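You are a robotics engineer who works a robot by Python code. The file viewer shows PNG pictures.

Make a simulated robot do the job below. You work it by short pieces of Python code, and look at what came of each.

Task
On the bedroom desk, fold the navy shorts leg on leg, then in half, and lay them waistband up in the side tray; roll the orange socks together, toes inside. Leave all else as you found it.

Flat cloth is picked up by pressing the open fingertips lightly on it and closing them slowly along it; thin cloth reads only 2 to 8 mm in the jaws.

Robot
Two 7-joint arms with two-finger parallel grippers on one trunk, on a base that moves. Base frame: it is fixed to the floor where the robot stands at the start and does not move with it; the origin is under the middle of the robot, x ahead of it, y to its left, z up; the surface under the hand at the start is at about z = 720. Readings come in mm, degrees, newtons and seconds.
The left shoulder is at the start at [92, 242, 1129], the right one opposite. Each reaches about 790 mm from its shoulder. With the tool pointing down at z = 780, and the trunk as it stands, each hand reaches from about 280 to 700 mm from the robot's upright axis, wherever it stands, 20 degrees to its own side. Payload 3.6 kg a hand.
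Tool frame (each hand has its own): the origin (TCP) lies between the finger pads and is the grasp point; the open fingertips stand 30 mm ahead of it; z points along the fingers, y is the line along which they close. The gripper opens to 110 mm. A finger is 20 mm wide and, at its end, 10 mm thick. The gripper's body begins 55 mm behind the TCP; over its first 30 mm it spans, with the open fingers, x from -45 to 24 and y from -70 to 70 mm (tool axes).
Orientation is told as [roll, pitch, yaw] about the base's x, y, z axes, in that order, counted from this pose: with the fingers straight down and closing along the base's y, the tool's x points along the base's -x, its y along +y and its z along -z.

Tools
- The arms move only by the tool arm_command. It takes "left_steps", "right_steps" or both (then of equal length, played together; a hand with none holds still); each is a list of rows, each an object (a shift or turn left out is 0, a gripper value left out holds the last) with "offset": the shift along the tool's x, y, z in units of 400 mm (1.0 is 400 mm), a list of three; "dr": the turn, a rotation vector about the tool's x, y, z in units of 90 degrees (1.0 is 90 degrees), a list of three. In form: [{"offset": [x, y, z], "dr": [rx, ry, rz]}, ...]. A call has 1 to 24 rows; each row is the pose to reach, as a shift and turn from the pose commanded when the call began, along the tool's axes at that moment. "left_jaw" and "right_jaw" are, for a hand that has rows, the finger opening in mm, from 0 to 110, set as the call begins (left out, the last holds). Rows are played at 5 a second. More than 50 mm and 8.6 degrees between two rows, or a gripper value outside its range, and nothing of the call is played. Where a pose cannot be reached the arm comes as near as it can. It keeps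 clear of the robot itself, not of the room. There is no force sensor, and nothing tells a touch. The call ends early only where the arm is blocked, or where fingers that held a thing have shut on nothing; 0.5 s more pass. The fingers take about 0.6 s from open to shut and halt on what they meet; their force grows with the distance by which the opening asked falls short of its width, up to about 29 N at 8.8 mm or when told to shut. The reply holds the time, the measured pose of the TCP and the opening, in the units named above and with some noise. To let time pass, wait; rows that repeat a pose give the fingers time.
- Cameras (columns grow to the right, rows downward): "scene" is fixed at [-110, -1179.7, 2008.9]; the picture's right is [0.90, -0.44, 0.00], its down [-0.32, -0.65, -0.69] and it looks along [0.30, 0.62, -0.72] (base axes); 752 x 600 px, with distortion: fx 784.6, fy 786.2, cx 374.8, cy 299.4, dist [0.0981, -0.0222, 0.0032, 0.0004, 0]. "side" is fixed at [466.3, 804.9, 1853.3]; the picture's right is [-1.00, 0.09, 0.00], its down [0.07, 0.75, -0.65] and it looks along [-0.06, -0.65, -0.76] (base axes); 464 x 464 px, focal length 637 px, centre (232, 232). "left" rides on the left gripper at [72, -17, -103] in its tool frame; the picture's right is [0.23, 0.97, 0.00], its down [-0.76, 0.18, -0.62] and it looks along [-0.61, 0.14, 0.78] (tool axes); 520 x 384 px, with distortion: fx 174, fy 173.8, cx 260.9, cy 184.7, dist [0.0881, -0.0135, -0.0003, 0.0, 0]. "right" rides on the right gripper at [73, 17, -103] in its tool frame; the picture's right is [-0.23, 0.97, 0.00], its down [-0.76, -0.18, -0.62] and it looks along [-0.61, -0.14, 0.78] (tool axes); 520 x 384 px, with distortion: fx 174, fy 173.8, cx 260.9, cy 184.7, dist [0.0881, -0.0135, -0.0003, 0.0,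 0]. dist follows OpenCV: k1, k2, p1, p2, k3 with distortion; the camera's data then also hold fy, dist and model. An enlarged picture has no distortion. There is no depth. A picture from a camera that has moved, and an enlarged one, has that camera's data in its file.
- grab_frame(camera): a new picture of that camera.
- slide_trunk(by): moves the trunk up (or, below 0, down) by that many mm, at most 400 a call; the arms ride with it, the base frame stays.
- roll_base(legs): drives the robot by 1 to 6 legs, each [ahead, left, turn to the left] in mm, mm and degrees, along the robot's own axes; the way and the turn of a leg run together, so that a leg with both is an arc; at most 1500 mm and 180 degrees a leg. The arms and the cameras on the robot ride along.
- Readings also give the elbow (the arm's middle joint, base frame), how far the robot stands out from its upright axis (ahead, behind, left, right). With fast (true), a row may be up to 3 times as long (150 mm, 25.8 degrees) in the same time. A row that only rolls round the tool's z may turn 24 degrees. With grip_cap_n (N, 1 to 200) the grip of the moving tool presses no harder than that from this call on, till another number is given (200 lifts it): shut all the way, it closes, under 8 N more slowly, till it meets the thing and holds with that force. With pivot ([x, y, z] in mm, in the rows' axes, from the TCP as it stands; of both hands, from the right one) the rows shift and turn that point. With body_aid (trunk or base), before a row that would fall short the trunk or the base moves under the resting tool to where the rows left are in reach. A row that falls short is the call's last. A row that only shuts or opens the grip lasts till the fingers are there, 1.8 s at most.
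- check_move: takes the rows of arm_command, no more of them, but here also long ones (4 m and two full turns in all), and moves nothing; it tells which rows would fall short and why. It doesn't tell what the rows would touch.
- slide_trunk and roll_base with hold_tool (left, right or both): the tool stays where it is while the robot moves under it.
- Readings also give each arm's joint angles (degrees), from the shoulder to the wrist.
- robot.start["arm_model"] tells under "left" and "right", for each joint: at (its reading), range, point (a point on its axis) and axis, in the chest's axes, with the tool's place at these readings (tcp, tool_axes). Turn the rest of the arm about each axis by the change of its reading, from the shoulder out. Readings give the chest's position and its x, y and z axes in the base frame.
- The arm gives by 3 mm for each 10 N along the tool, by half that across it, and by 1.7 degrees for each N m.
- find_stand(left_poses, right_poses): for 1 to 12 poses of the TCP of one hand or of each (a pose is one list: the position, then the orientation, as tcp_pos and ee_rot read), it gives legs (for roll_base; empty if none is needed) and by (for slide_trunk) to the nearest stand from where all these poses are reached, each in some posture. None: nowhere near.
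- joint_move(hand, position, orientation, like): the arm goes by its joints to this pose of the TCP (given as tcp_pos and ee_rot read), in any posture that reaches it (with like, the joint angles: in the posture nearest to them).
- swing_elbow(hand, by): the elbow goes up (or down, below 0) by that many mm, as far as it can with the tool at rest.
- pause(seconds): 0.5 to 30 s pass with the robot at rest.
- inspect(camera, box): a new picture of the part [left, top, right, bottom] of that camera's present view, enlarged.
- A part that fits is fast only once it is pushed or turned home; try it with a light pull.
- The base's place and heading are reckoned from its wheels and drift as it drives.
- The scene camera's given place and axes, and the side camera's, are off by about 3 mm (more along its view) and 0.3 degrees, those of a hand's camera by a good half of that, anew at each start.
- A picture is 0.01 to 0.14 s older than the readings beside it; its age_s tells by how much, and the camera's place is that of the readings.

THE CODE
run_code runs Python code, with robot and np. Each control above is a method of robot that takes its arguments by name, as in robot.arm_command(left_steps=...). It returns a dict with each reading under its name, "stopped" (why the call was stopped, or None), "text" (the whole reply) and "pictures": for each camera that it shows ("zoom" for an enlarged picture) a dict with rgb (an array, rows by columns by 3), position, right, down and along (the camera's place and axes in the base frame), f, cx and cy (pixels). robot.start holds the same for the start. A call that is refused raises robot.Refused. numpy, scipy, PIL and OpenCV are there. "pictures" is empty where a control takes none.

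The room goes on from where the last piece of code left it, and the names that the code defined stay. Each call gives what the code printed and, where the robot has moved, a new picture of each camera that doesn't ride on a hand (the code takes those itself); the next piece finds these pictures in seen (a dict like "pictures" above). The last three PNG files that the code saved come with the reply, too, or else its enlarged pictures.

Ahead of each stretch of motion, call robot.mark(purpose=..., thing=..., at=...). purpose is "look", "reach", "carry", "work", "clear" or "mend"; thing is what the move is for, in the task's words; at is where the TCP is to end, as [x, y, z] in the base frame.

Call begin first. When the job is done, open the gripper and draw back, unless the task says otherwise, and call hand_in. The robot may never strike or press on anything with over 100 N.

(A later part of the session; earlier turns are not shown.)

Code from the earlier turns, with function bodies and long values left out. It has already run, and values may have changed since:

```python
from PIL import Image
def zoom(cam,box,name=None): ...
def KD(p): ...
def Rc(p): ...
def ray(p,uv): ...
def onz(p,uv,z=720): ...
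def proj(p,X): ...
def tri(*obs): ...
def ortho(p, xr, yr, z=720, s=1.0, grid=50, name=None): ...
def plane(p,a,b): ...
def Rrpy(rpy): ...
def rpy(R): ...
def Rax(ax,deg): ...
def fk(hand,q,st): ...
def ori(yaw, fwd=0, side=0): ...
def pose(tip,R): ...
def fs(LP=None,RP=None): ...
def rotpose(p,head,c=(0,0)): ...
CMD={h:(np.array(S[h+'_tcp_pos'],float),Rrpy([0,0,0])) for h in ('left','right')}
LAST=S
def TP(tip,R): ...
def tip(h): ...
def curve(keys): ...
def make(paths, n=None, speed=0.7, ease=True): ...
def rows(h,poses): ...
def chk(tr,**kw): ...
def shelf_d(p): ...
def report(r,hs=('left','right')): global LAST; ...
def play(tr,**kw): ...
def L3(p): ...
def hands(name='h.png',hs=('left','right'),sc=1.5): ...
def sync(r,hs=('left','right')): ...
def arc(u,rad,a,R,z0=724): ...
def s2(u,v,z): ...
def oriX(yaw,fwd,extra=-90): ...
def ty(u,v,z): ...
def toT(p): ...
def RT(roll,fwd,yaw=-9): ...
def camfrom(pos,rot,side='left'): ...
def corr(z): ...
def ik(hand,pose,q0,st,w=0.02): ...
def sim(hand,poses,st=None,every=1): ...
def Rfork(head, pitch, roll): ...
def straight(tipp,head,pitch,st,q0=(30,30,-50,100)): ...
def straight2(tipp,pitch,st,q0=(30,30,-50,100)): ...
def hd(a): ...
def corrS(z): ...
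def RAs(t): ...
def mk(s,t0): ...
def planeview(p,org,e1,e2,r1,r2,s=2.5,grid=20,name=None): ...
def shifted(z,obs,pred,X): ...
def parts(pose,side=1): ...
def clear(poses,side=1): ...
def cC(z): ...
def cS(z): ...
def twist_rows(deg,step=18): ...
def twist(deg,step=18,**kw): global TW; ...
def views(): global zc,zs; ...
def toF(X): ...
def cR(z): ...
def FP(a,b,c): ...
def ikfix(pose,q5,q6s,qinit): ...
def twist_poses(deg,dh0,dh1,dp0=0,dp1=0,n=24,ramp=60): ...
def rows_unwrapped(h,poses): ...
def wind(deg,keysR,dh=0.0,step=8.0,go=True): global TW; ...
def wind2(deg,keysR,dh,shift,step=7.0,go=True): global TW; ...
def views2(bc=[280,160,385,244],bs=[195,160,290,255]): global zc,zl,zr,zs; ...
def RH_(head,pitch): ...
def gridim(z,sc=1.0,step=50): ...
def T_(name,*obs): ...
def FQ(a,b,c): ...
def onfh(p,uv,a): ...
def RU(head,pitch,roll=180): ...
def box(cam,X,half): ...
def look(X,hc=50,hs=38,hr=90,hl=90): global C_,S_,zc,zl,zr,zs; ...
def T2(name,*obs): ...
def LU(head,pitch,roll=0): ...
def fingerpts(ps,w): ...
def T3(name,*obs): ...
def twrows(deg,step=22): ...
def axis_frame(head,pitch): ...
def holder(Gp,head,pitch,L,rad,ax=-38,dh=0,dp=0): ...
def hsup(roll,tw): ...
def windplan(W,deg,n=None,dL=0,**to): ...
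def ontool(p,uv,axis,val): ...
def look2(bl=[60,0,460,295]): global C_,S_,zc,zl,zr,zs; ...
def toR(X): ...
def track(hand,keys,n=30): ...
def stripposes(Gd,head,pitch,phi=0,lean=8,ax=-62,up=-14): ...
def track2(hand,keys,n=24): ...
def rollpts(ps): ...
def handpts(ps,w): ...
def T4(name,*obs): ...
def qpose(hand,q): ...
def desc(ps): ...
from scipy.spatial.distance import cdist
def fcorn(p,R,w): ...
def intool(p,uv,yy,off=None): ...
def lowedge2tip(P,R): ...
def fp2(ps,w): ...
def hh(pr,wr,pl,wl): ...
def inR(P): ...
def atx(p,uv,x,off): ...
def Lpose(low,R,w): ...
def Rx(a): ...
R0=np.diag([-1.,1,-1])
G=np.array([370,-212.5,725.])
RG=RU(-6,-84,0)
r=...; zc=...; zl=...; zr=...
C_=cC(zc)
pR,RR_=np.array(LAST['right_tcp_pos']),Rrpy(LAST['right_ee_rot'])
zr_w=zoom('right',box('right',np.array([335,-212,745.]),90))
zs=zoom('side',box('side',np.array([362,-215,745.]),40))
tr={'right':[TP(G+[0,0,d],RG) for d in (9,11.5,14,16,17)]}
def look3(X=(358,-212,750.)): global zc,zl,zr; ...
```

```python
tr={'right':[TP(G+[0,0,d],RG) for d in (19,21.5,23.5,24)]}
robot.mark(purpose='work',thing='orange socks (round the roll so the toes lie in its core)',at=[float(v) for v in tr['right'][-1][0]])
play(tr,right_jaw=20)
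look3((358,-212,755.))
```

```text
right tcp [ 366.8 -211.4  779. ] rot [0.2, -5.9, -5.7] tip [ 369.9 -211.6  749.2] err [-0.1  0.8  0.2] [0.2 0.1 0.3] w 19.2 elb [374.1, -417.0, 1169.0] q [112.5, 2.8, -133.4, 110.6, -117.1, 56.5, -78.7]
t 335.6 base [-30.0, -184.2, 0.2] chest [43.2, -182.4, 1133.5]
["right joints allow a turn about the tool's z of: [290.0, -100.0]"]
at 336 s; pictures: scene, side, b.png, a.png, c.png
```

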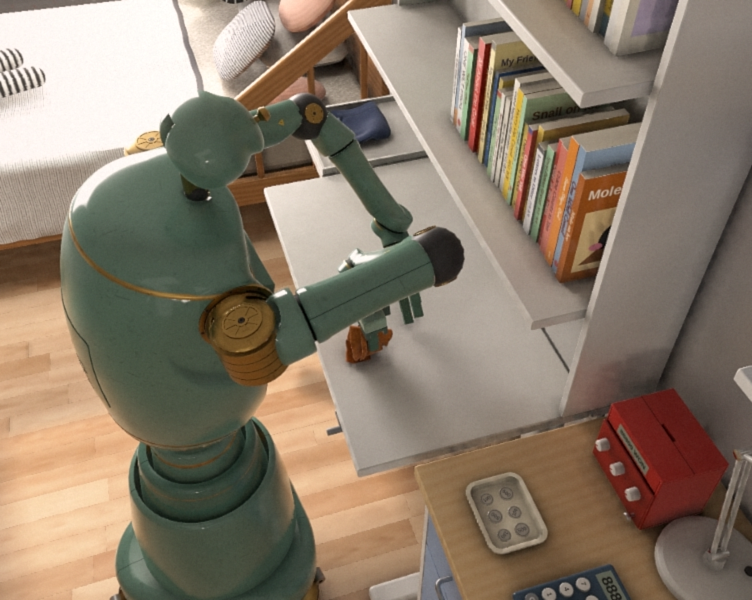

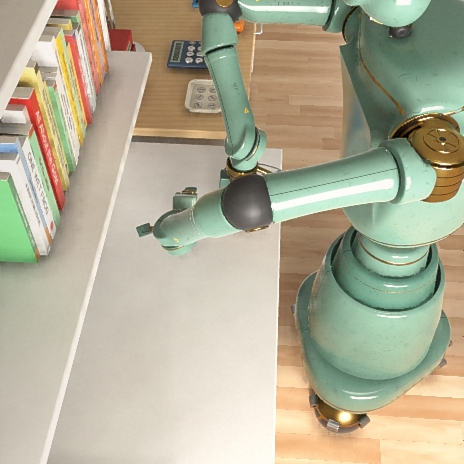

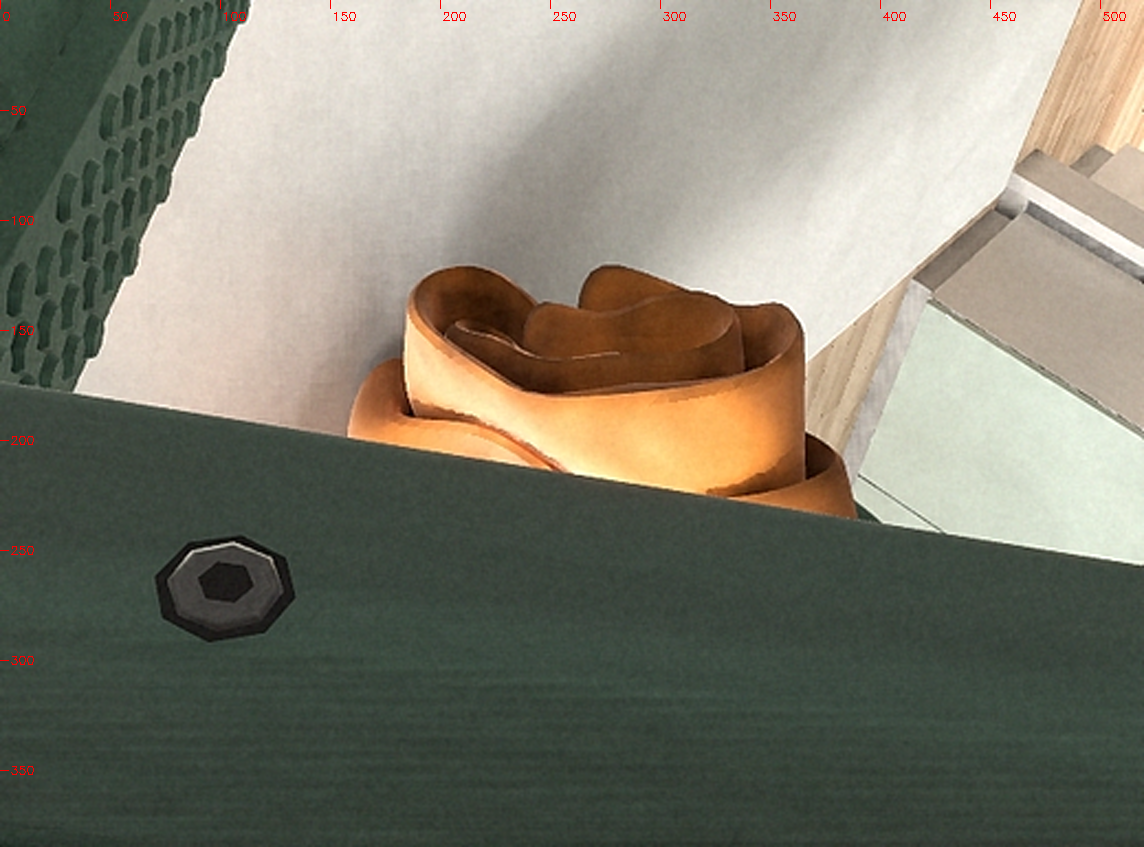

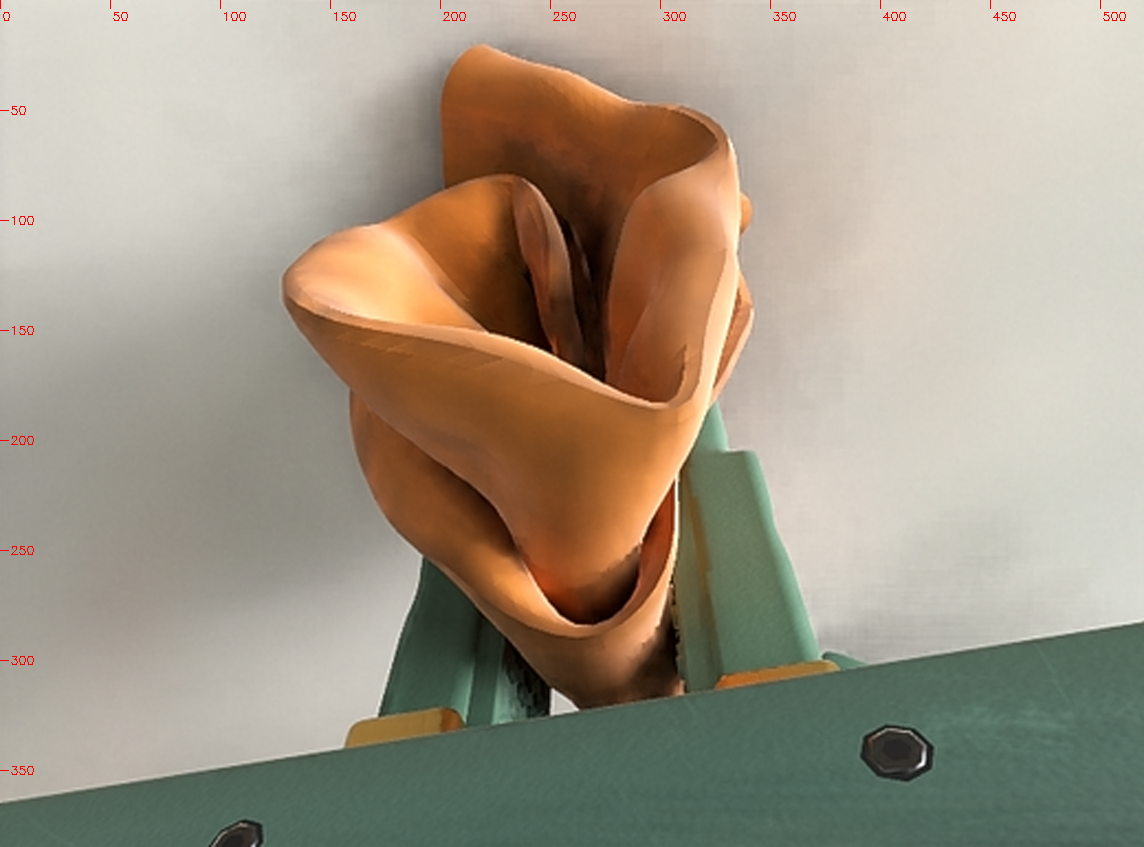

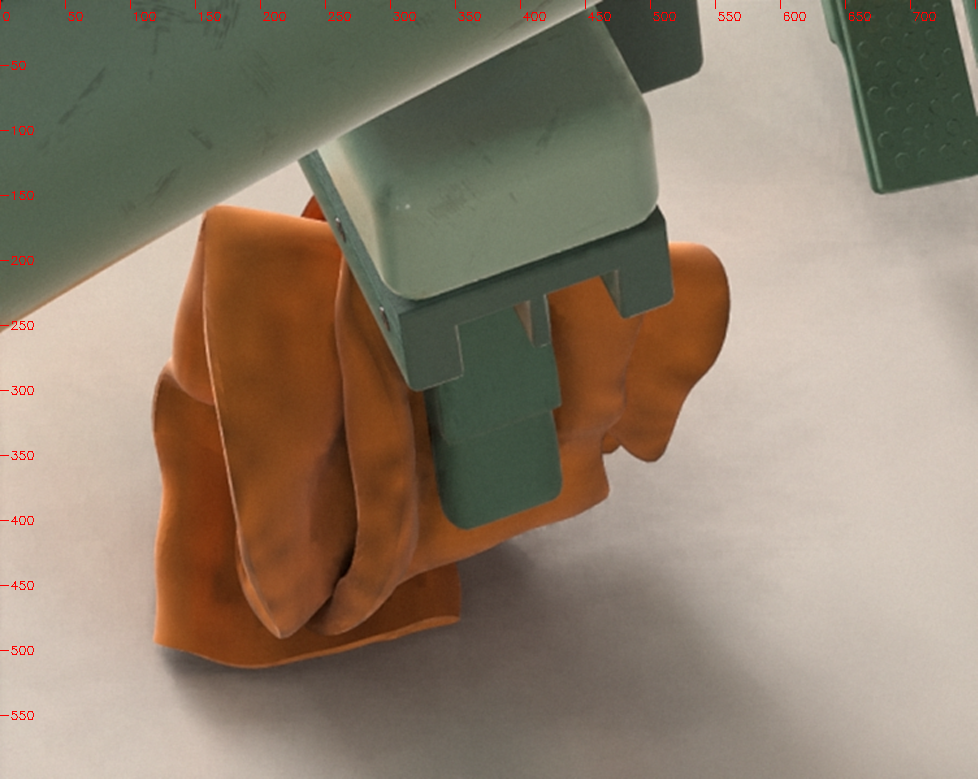

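```python
ax=np.array([np.cos(np.radians(-6)),np.sin(np.radians(-6)),0])
def lean(a,t): return TP(t,Rax(ax,a)@RG)
T0=tip('right'); print(T0)
kA=[lean(12,T0+[0,-1,-2]),lean(26,T0+[0,-3,-6])]
tr=make({'right':kA},n=6)
TB=T0+[0,-3,-6]
LB=[lean(26,TB+[0,dy,dz]) for dy,dz in ((0,-0.5),(-0.3,-1),(-0.6,-1),(-1,-0.5),(-1.5,0),(-2,1),(-2.5,2),(-3,3))]
print([round(handpts(l,w)[:,2].min(),1) for l,w in zip(LB,(30,35,40,45,50,55,62,62))],[float(hh(p,62,CMD['left'],84)) for p in tr['right']+LB[-1:]]); sim('right',tr['right'],every=5)
r=chk(tr)
if 'every row is in reach' in r['text']:
    robot.mark(purpose='work',thing='orange socks (set the roll down, toes low inside)',at=[float(v) for v in kA[-1][0]])
    r=play(tr)
    if not r['stopped']:
        robot.mark(purpose='clear',thing='orange socks',at=[float(v) for v in LB[-1][0]])
        play({'right':LB},right_jaw=62)
    look3((358,-215,748.))
```

```text
[ 370.  -212.5  749. ]
[np.float64(730.2), np.float64(728.6), np.float64(727.5), np.float64(726.9), np.float64(726.3), np.float64(726.2), np.float64(725.6), np.float64(726.6)] [31.2, 31.3, 32.4, 36.5, 42.8, 45.7, 45.6]
0 [ 112.    5. -133.  112. -121.   54.  -76.] e 0.0 elb [ 375. -431. 1166.] wr [ 346. -223.  967.] shelf 223
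5 [ 102.   26. -131.  120. -147.   40.  -65.] e 0.0 elb [ 354. -541. 1112.] wr [ 337. -309.  940.] shelf 218
every row is in reach
right tcp [ 365.5 -227.2  769.8] rot [26.3, -5.5, -8.5] tip [ 370.  -214.4  743. ] err [-0.  1. -0.] [ 0.2 -0.1  0.2] w 19.2 elb [349.9, -545.9, 1104.0] q [99.9, 27.4, -128.4, 119.7, -146.3, 41.7, -68.1]
t 337.7 base [-30.0, -184.2, 0.2] chest [43.1, -182.3, 1133.8]
["right joints allow a turn about the tool's z of: [300.0, -140.0]"]
right tcp [ 365.3 -230.8  772.7] rot [26.3, -5.5, -8.4] tip [ 369.8 -218.   745.9] err [-0.2  0.4 -0.1] [ 0.2 -0.1  0.3] w 61.8 elb [346.0, -556.0, 1098.0] q [98.6, 29.5, -126.2, 120.4, -145.4, 43.5, -71.8]
t 339.8 base [-30.0, -184.2, 0.2] chest [43.3, -182.6, 1133.3]
["right joints allow a turn about the tool's z of: [300.0, -140.0]"]
at 340 s; pictures: scene, side, b.png, a.png, c.png
```

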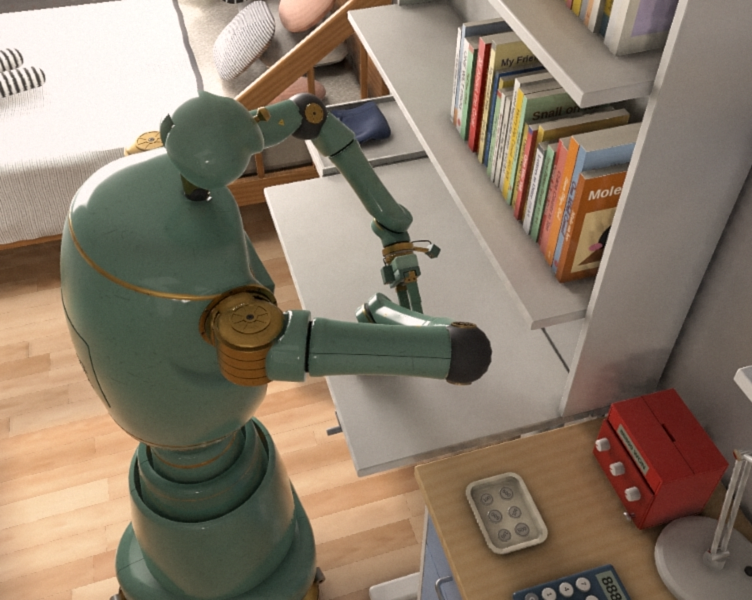

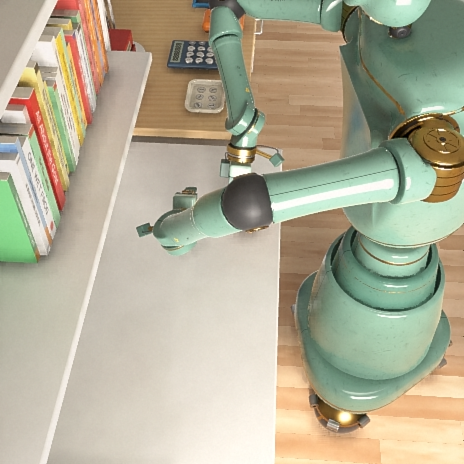

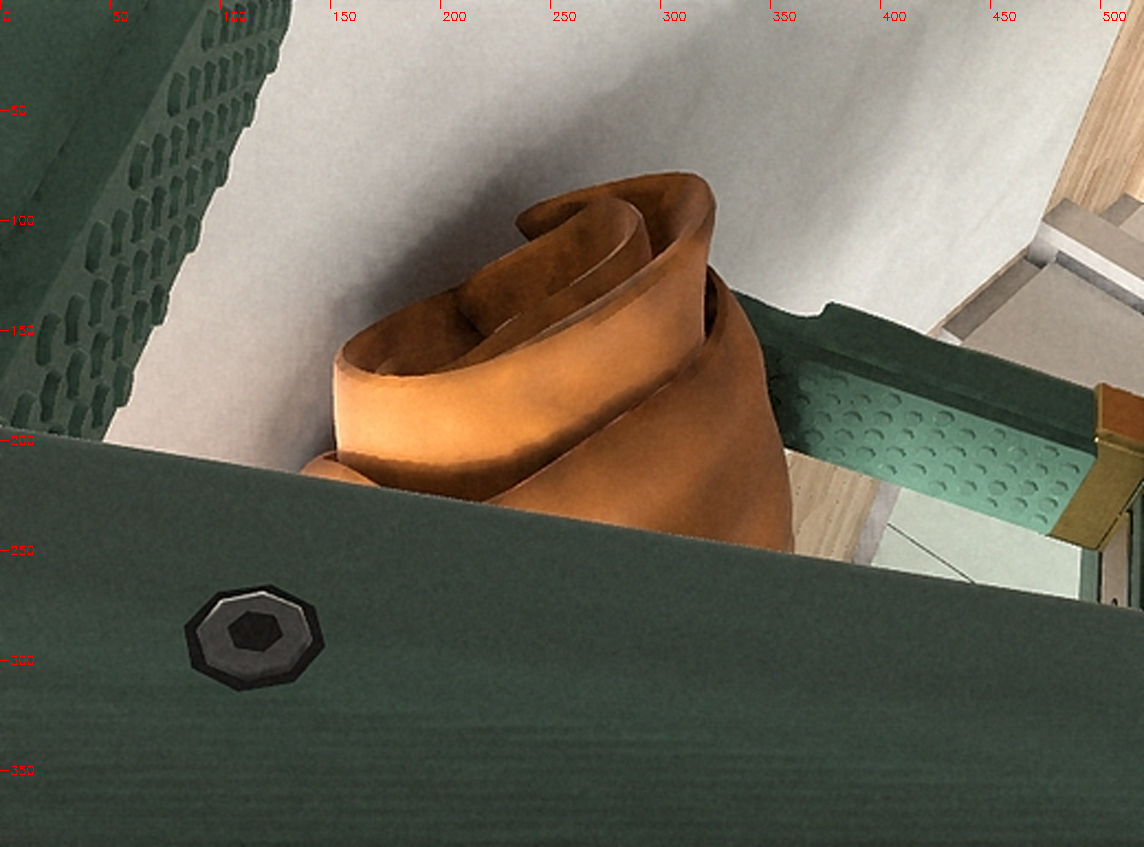

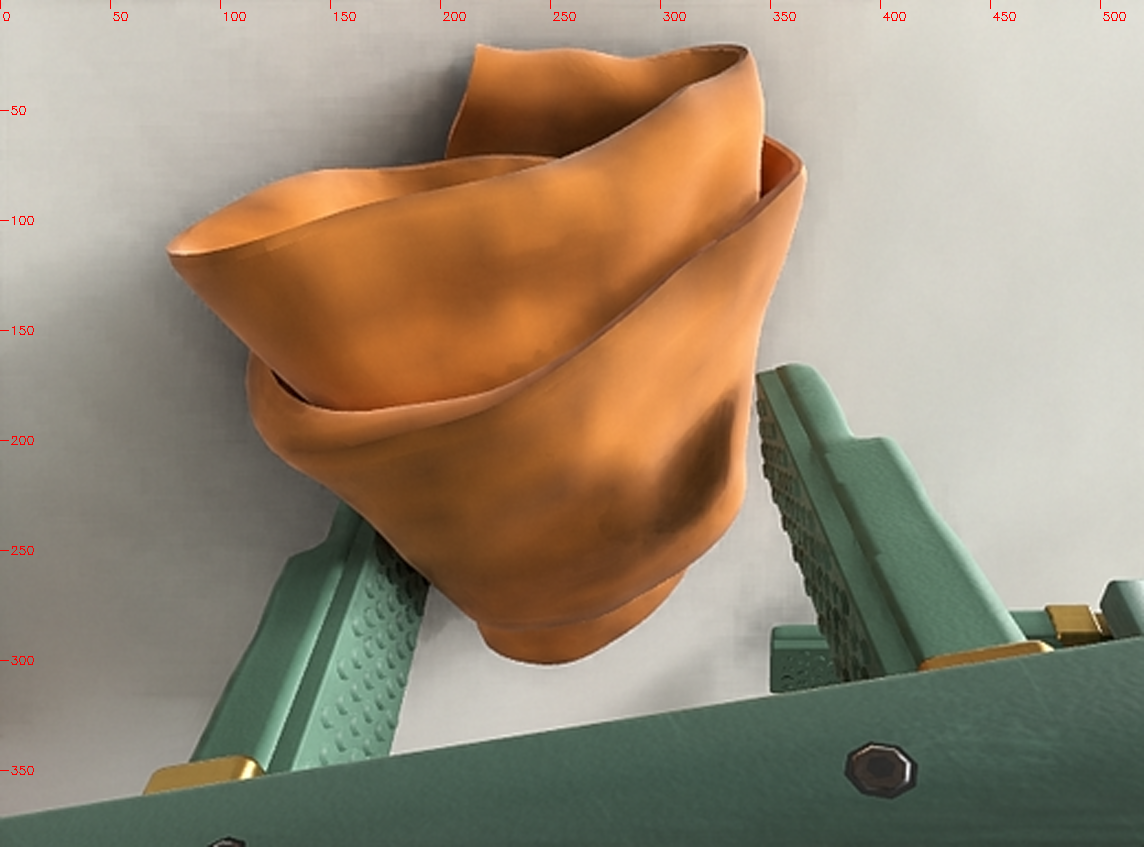

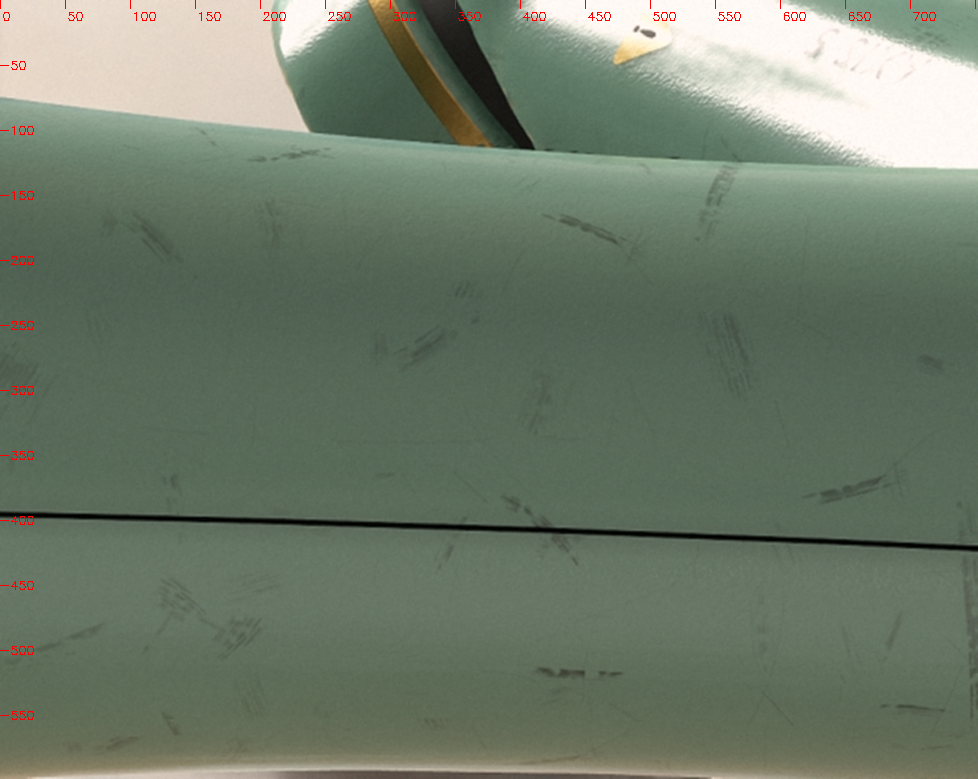

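```python
RT=CMD['right'][1]; lowR=tip('right')+RT@[0,-36,0]; print(lowR.round(1),RT[:,1].round(2))
def Rpose(low,R,w): return TP(np.asarray(low,float)+R@[0,w/2+5,0],R)
ws=(73,78,83,88,93,98,100,100)
LC=[Rpose(lowR+[0,-(w-62)*0.88,0.5],RT,w) for w in ws]
print([round(handpts(l,w)[:,2].min(),1) for l,w in zip(LC,ws)],[np.round(l[0]+l[1]@[0,w/2,30]).tolist() for l,w in zip(LC,ws)][::3]); sim('right',LC,every=7)
tr={'right':LC}
r=chk(tr)
if 'every row is in reach' in r['text']:
    robot.mark(purpose='clear',thing='orange socks',at=[float(v) for v in LC[-1][0]])
    play(tr,right_jaw=100)
    look3((358,-218,745.))
```

```text
[ 366.6 -250.7  730.2] [0.09 0.89 0.44]
[np.float64(727.1), np.float64(727.1), np.float64(727.1), np.float64(727.1), np.float64(727.1), np.float64(727.1), np.float64(727.1), np.float64(727.1)] [[374.0, -191.0, 765.0], [375.0, -190.0, 771.0], [376.0, -190.0, 777.0]]
0 [  99.   30. -127.  121. -144.   43.  -72.] e 0.0 elb [ 344. -560. 1102.] wr [ 338. -316.  946.] shelf 216
7 [ 101.   32. -127.  122. -143.   42.  -74.] e 0.0 elb [ 340. -571. 1109.] wr [ 339. -328.  951.] shelf 213
every row is in reach
right tcp [ 367.2 -247.6  782.2] rot [26.3, -5.5, -8.4] tip [ 371.7 -234.8  755.4] err [-0.1  0.   0.6] [ 0.2 -0.1  0.3] w 99.8 elb [339.1, -571.9, 1108.9] q [101.0, 32.6, -127.3, 122.3, -143.2, 42.2, -73.9]
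t 341.5 base [-30.0, -184.2, 0.2] chest [43.2, -182.6, 1133.3]
["right joints allow a turn about the tool's z of: [310.0, -130.0]"]
at 342 s; pictures: scene, side, b.png, a.png, c.png
```

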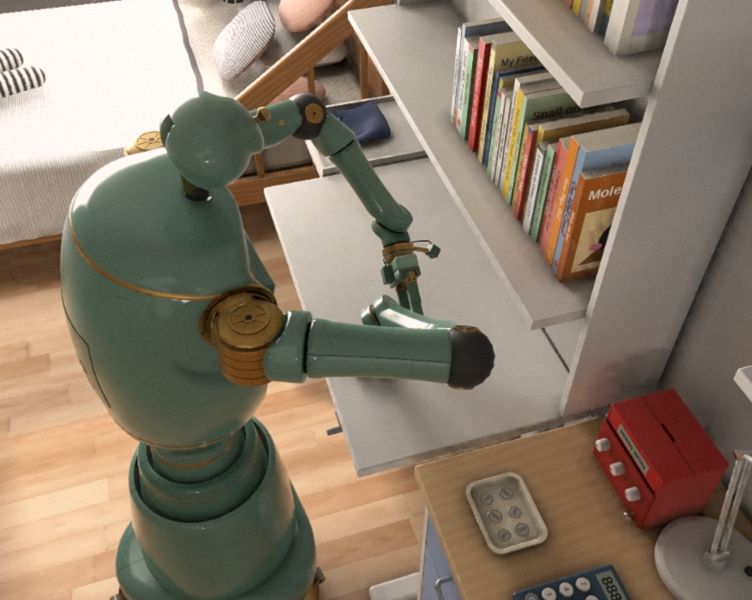

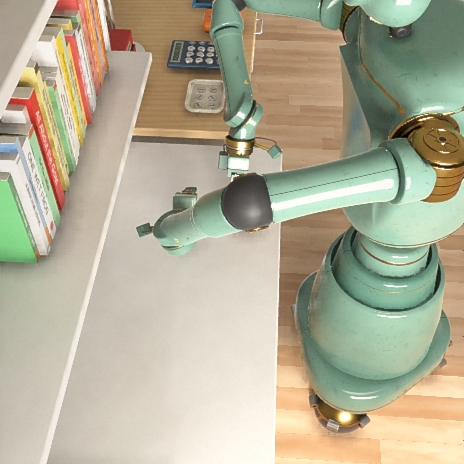

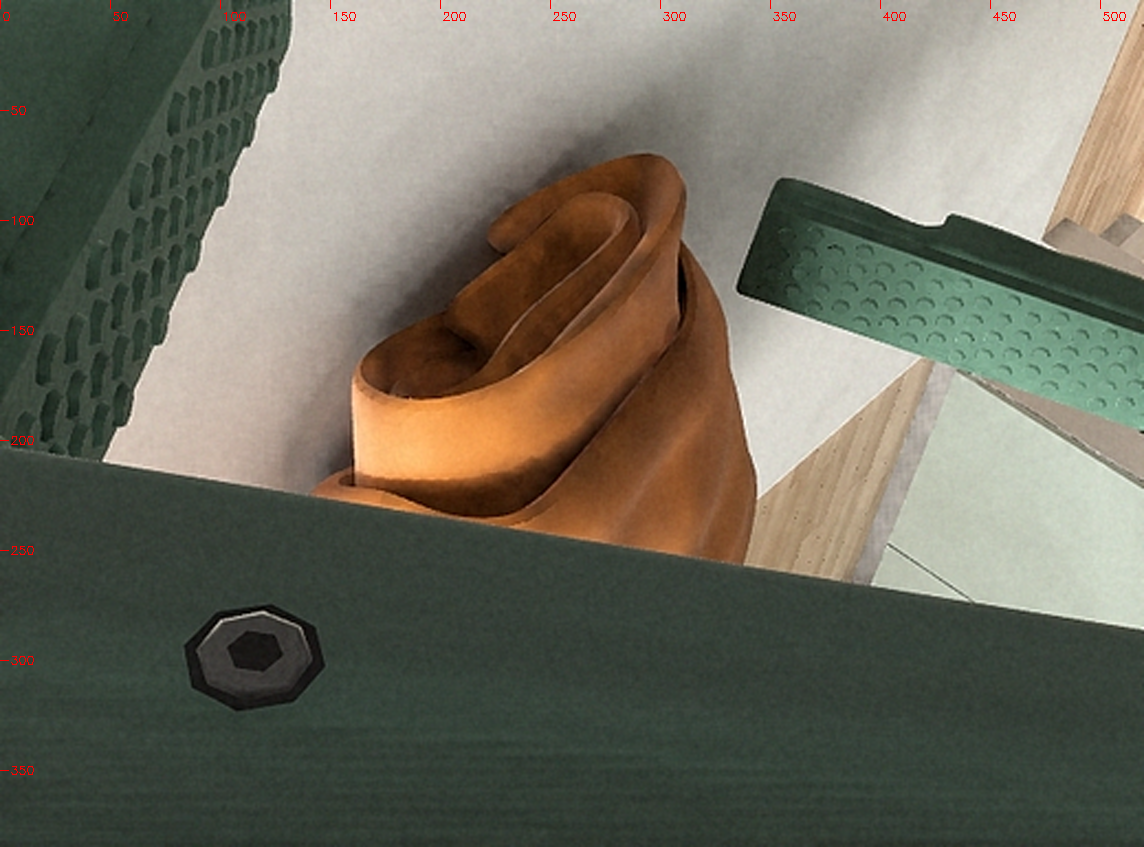

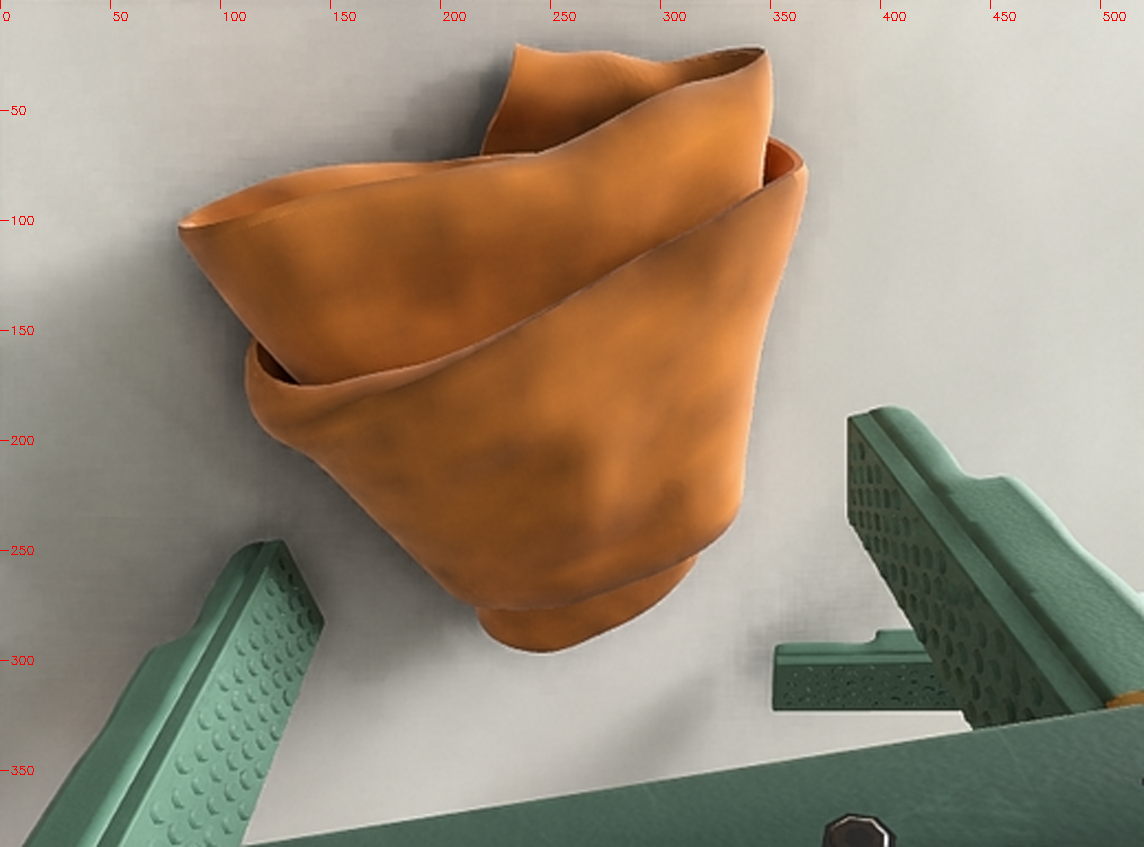

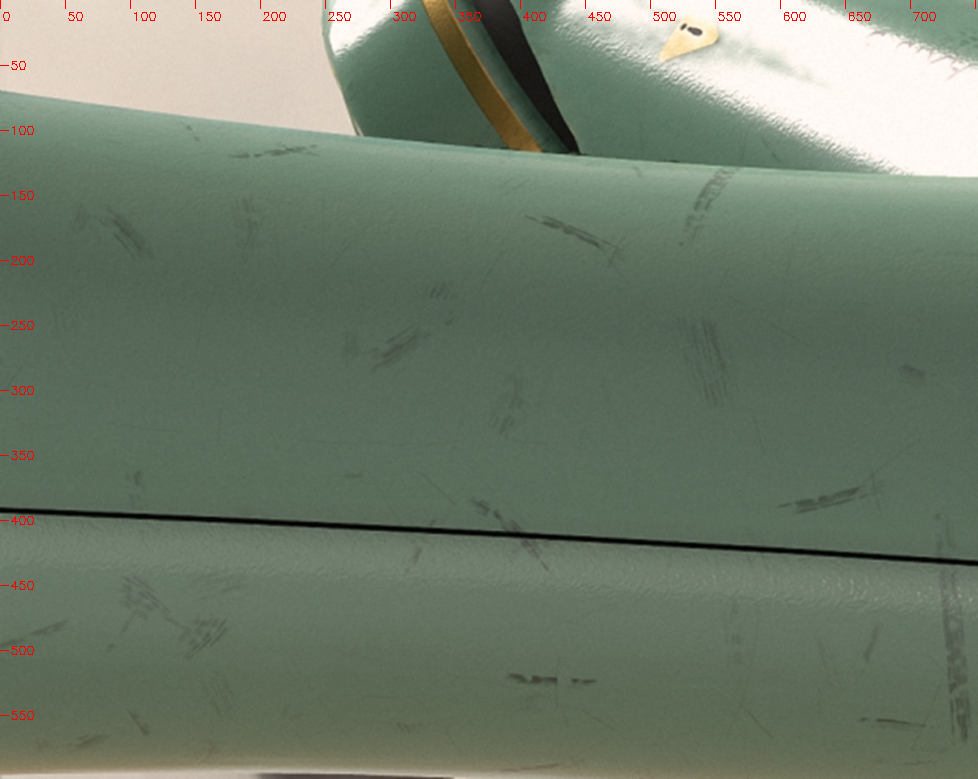

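```python
zrA,zlA=zr,zl
zl2=dict(zl); zl2['position']=np.array(zl['position'])+np.array([15,5,0.])
for nm,uv,zs_ in [('A cuff corner',(233,20),(721,724)),('A cuff edge',(219,68),(721,724)),('A +y heel',(347,22),(728,736,744)),('A -y heel',(80,103),(728,736,744)),('B -y',(112,165),(728,736,744)),('B +y',(366,75),(728,736,744)),('leg +y base',(335,235),(736,745,754)),('leg -y base',(210,272),(736,745,754)),('t1 tip',(245,297),(736,745,754)),('A top mid',(215,74),(745,755,765))]:
    print(nm,[onz(zr,uv,z).round().tolist() for z in zs_])
for nm,uv,zs_ in [('B toe',(223,112),(722,727,732)),('A toe',(205,140),(724,730,736)),('t1 -y fold',(303,72),(730,736,742)),('t1 +y fold',(160,175),(728,734,740)),('t1 top',(245,160),(742,750,758))]:
    print(nm,[onz(zl2,uv,z).round().tolist() for z in zs_])
a=ortho(zr,(280,440),(-310,-130),z=738,s=5,grid=20,name='a.png')
zl_=zoom('left',box('left',np.array([388,-225,735.]),42)); Image.fromarray(gridim(zl_,2.2)).save('b.png')
```

```text
A cuff corner [[307.0, -200.0, 721.0], [306.0, -201.0, 724.0]]
A cuff edge [[318.0, -211.0, 721.0], [317.0, -212.0, 724.0]]
A +y heel [[324.0, -156.0, 728.0], [321.0, -162.0, 736.0], [319.0, -168.0, 744.0]]
A -y heel [[306.0, -263.0, 728.0], [305.0, -263.0, 736.0], [303.0, -264.0, 744.0]]
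B -y [[328.0, -265.0, 728.0], [325.0, -265.0, 736.0], [323.0, -265.0, 744.0]]
B +y [[346.0, -149.0, 728.0], [343.0, -155.0, 736.0], [339.0, -161.0, 744.0]]
leg +y base [[412.0, -184.0, 736.0], [403.0, -189.0, 745.0], [395.0, -195.0, 754.0]]
leg -y base [[388.0, -254.0, 736.0], [381.0, -255.0, 745.0], [374.0, -255.0, 754.0]]
t1 tip [[415.0, -244.0, 736.0], [406.0, -245.0, 745.0], [398.0, -247.0, 754.0]]
A top mid [[313.0, -221.0, 745.0], [311.0, -225.0, 755.0], [308.0, -228.0, 765.0]]
B toe [[399.0, -231.0, 722.0], [407.0, -225.0, 727.0], [414.0, -219.0, 732.0]]
A toe [[396.0, -221.0, 724.0], [405.0, -215.0, 730.0], [415.0, -208.0, 736.0]]
t1 -y fold [[402.0, -258.0, 730.0], [412.0, -250.0, 736.0], [422.0, -241.0, 742.0]]
t1 +y fold [[402.0, -199.0, 728.0], [412.0, -194.0, 734.0], [422.0, -189.0, 740.0]]
t1 top [[404.0, -218.0, 742.0], [419.0, -208.0, 750.0], [434.0, -198.0, 758.0]]
at 342 s; pictures: a.png, b.png
```

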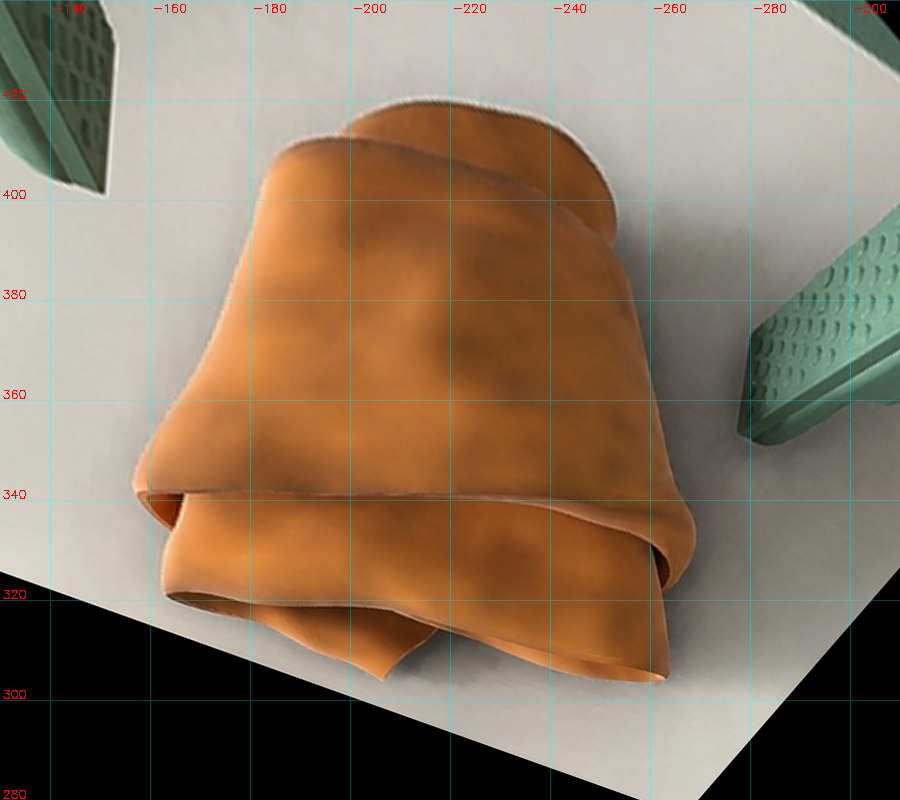

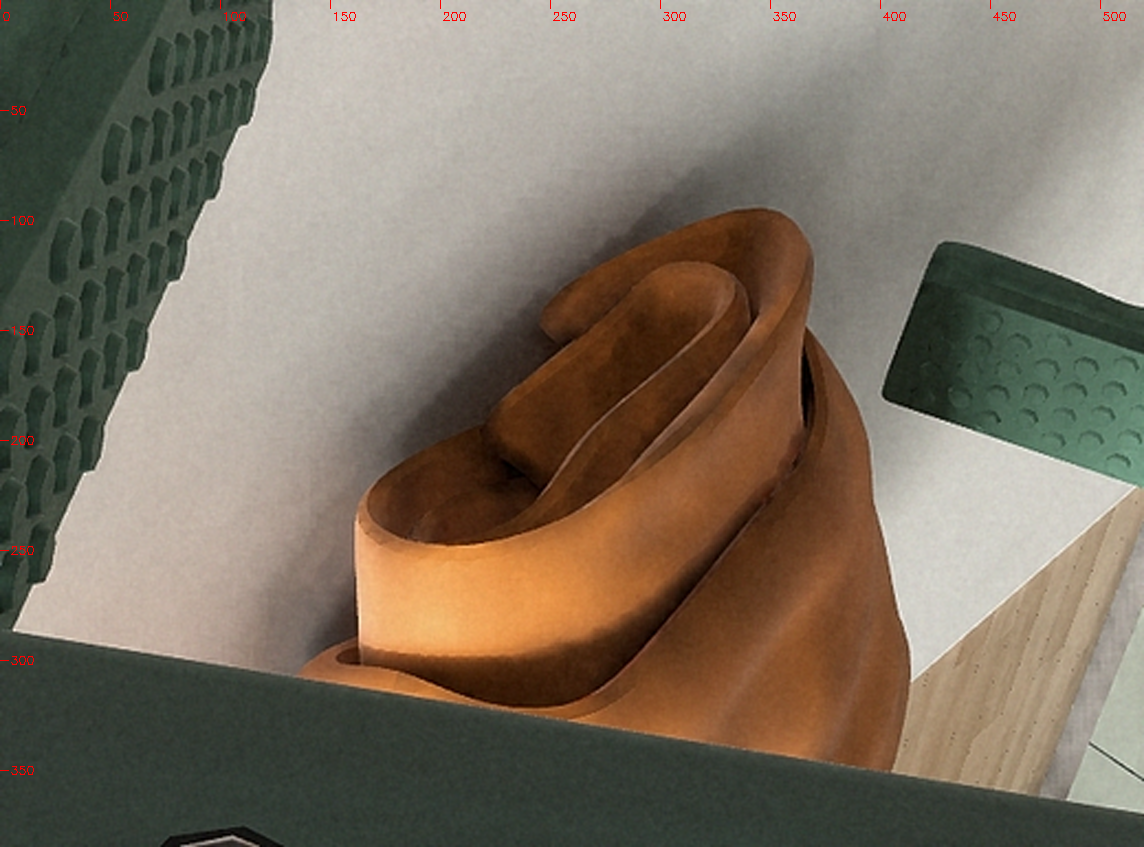

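```python
tR,tL=tip('right'),tip('left'); RL0=CMD['left'][1]
kr=[TP(tR+[-2,-16,30],RT),TP(tR+[-8,-70,85],Rax(ax,28)@RG),TP(tR+[-16,-135,120],Rax(ax,28)@RG)]
kl=[TP(tL+[0,22,28],LU(-102,-35,-91)),TP(tL+[-18,95,70],LU(-98,-35,-85)),TP(tL+[-45,175,92],LU(-92,-33,-78))]
tr=make({'left':kl,'right':kr},n=10)
sim('left',tr['left'],every=3); sim('right',tr['right'],every=3); print(clear(tr['left'],-1),clear(tr['right'],1))
pk=np.array([[x,y,z] for x,y0,y1,z in ((305,-265,-160,750),(335,-268,-155,755),(360,-262,-168,758),(385,-255,-180,755),(408,-250,-195,748)) for y in np.linspace(y0,y1,10)],float)
print([round(cdist(np.vstack([fp2(l,100),handpts(l,100)]),pk).min()) for l in tr['right']])
r=chk(tr)
```

```text
0 [ 106.   12. -144.   80. -141.  -43.  151.] e 0.0 elb [ 370.  112. 1128.] wr [498. -29. 909.] shelf 103
3 [ 114.   21. -147.   91. -143.  -41.  148.] e 0.0 elb [ 355.  158. 1170.] wr [485.  20. 952.] shelf 123
6 [ 120.   37. -147.  103. -155.  -38.  147.] e 0.0 elb [ 314.  236. 1186.] wr [451.  90. 977.] shelf 168
9 [ 121.   50. -147.  108. -164.  -40.  147.] e 4.6 elb [ 268.  290. 1178.] wr [423. 145. 981.] shelf 204
0 [ 103.   34. -128.  124. -141.   42.  -75.] e 0.0 elb [ 336. -578. 1120.] wr [ 338. -334.  964.] shelf 213
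3 [ 113.   43. -131.  132. -132.   40.  -82.] e 0.0 elb [ 307. -619. 1161.] wr [ 334. -373. 1010.] shelf 211
6 [ 126.   55. -138.  137. -117.   38.  -99.] e 0.0 elb [ 250. -668. 1191.] wr [ 327. -428. 1048.] shelf 209
9 [ 135.   66. -143.  138. -106.   43. -117.] e 0.0 elb [ 198. -701. 1190.] wr [ 322. -470. 1068.] shelf 208
('shelf', (69, 5, 'cam'), 'desk', (53, 0, 'b-')) ('shelf', (125, 9, 'box'), 'desk', (90, 0, 'b-'))
[26, 31, 46, 66, 87, 108, 121, 134, 145, 153]
left hand would fall short: row 10 (row 10: joint 3, 5 at its end (1 is at the shoulder); short by 13.0 mm and 1.0 degrees; another posture of the arm reaches the last pose; with body_aid the robot looks for a place from which the rows are in reach)
at 342 s; pictures: scene, side
```

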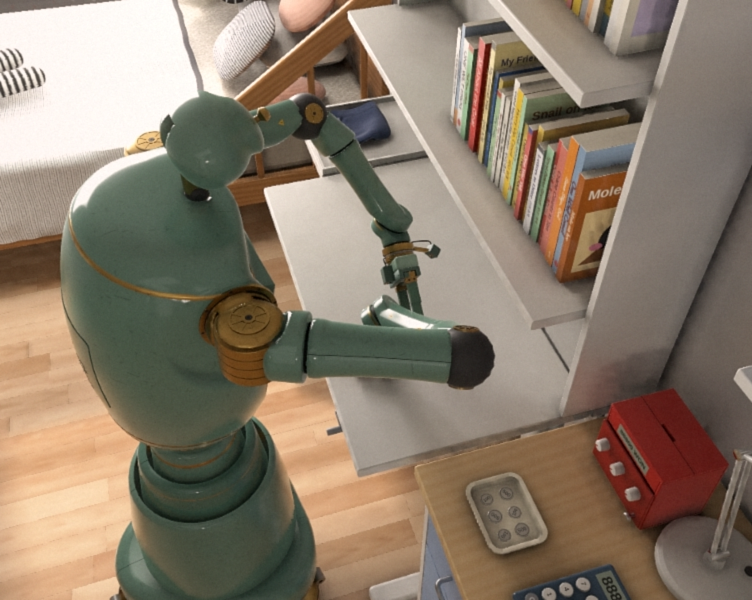

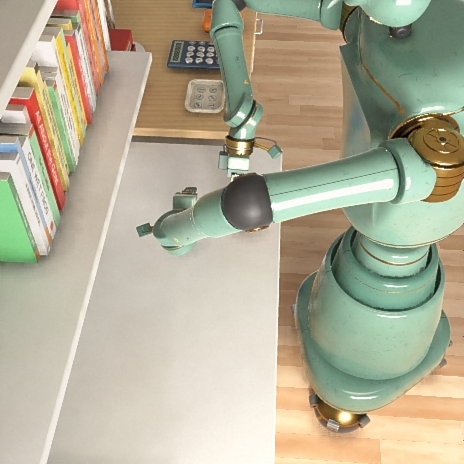

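```python
kr=[TP(tR+[-2,-16,30],RT),TP(tR+[-4,-70,80],Rax(ax,30)@RG),TP(tR+[-4,-135,110],Rax(ax,32)@RG)]
kl=[TP(tL+[0,22,26],LU(-102,-35,-91)),TP(tL+[-18,90,62],LU(-102,-34,-86)),TP(tL+[-48,165,84],LU(-102,-31,-80))]
tr=make({'left':kl,'right':kr},n=9)
sim('left',tr['left'],every=4); sim('right',tr['right'],every=4); print(clear(tr['left'],-1),clear(tr['right'],1))
r=chk(tr)
if 'every row is in reach' in r['text']:
    robot.mark(purpose='clear',thing='orange socks',at=[float(v) for v in kr[-1][0]])
    play(tr,left_jaw=100)
    X=np.array([358,-215,738.])
    zc=zoom('scene',box('scene',X,45)); zs=zoom('side',box('side',X,39)); zr=zoom('right',box('right',X,55)); zl=zoom('left',box('left',X,50))
    Image.fromarray(gridim(zc,1.2)).save('c.png'); Image.fromarray(gridim(zs,1.8)).save('b.png'); Image.fromarray(np.hstack([gridim(zl,1.5),gridim(zr,1.5)])).save('a.png')
```

```text
0 [ 106.   13. -144.   80. -141.  -43.  151.] e 0.0 elb [ 370.  112. 1128.] wr [498. -28. 910.] shelf 103
4 [ 115.   27. -147.   94. -148.  -45.  148.] e 0.0 elb [ 343.  187. 1174.] wr [480.  52. 958.] shelf 133
8 [ 119.   44. -147.  101. -160.  -51.  148.] e 0.0 elb [ 293.  264. 1175.] wr [451. 134. 970.] shelf 175
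0 [ 103.   34. -128.  124. -141.   42.  -75.] e 0.0 elb [ 336. -579. 1121.] wr [ 338. -334.  966.] shelf 213
4 [ 119.   50. -135.  134. -124.   35.  -91.] e 0.0 elb [ 275. -651. 1174.] wr [ 334. -410. 1024.] shelf 206
8 [ 132.   67. -143.  134. -101.   37. -123.] e 0.0 elb [ 197. -703. 1180.] wr [ 333. -483. 1050.] shelf 195
('shelf', (70, 2, 'wrist'), 'desk', (53, 0, 'b-')) ('shelf', (114, 8, 'box'), 'desk', (92, 0, 'b-'))
every row is in reach
left tcp [416.9 -24.8 871.8] rot [58.6, 8.8, 163.0] tip [411.7 -50.  856.4] err [-0.4  0.  -0.7] [-0.1 -0.2  0.2] w 100.5 elb [291.9, 266.1, 1174.8] q [118.5, 44.1, -146.9, 101.1, -160.2, -50.9, 147.4]
right tcp [ 362.8 -385.4  890.5] rot [32.4, -5.4, -9.3] tip [ 367.8 -369.9  865.3] err [-0.2 -0.   0.4] [ 0.2 -0.4 -0.1] w 99.8 elb [181.0, -714.0, 1141.0] q [115.2, 72.6, -123.3, 134.8, -106.3, 47.3, -126.0]
t 343.8 base [-30.0, -184.2, 0.2] chest [43.2, -182.6, 1133.3]
["left joints allow a turn about the tool's z of: [320.0, -20.0]", "right joints allow a turn about the tool's z of: [300.0, -50.0]"]
at 344 s; pictures: scene, side, c.png, b.png, a.png
```

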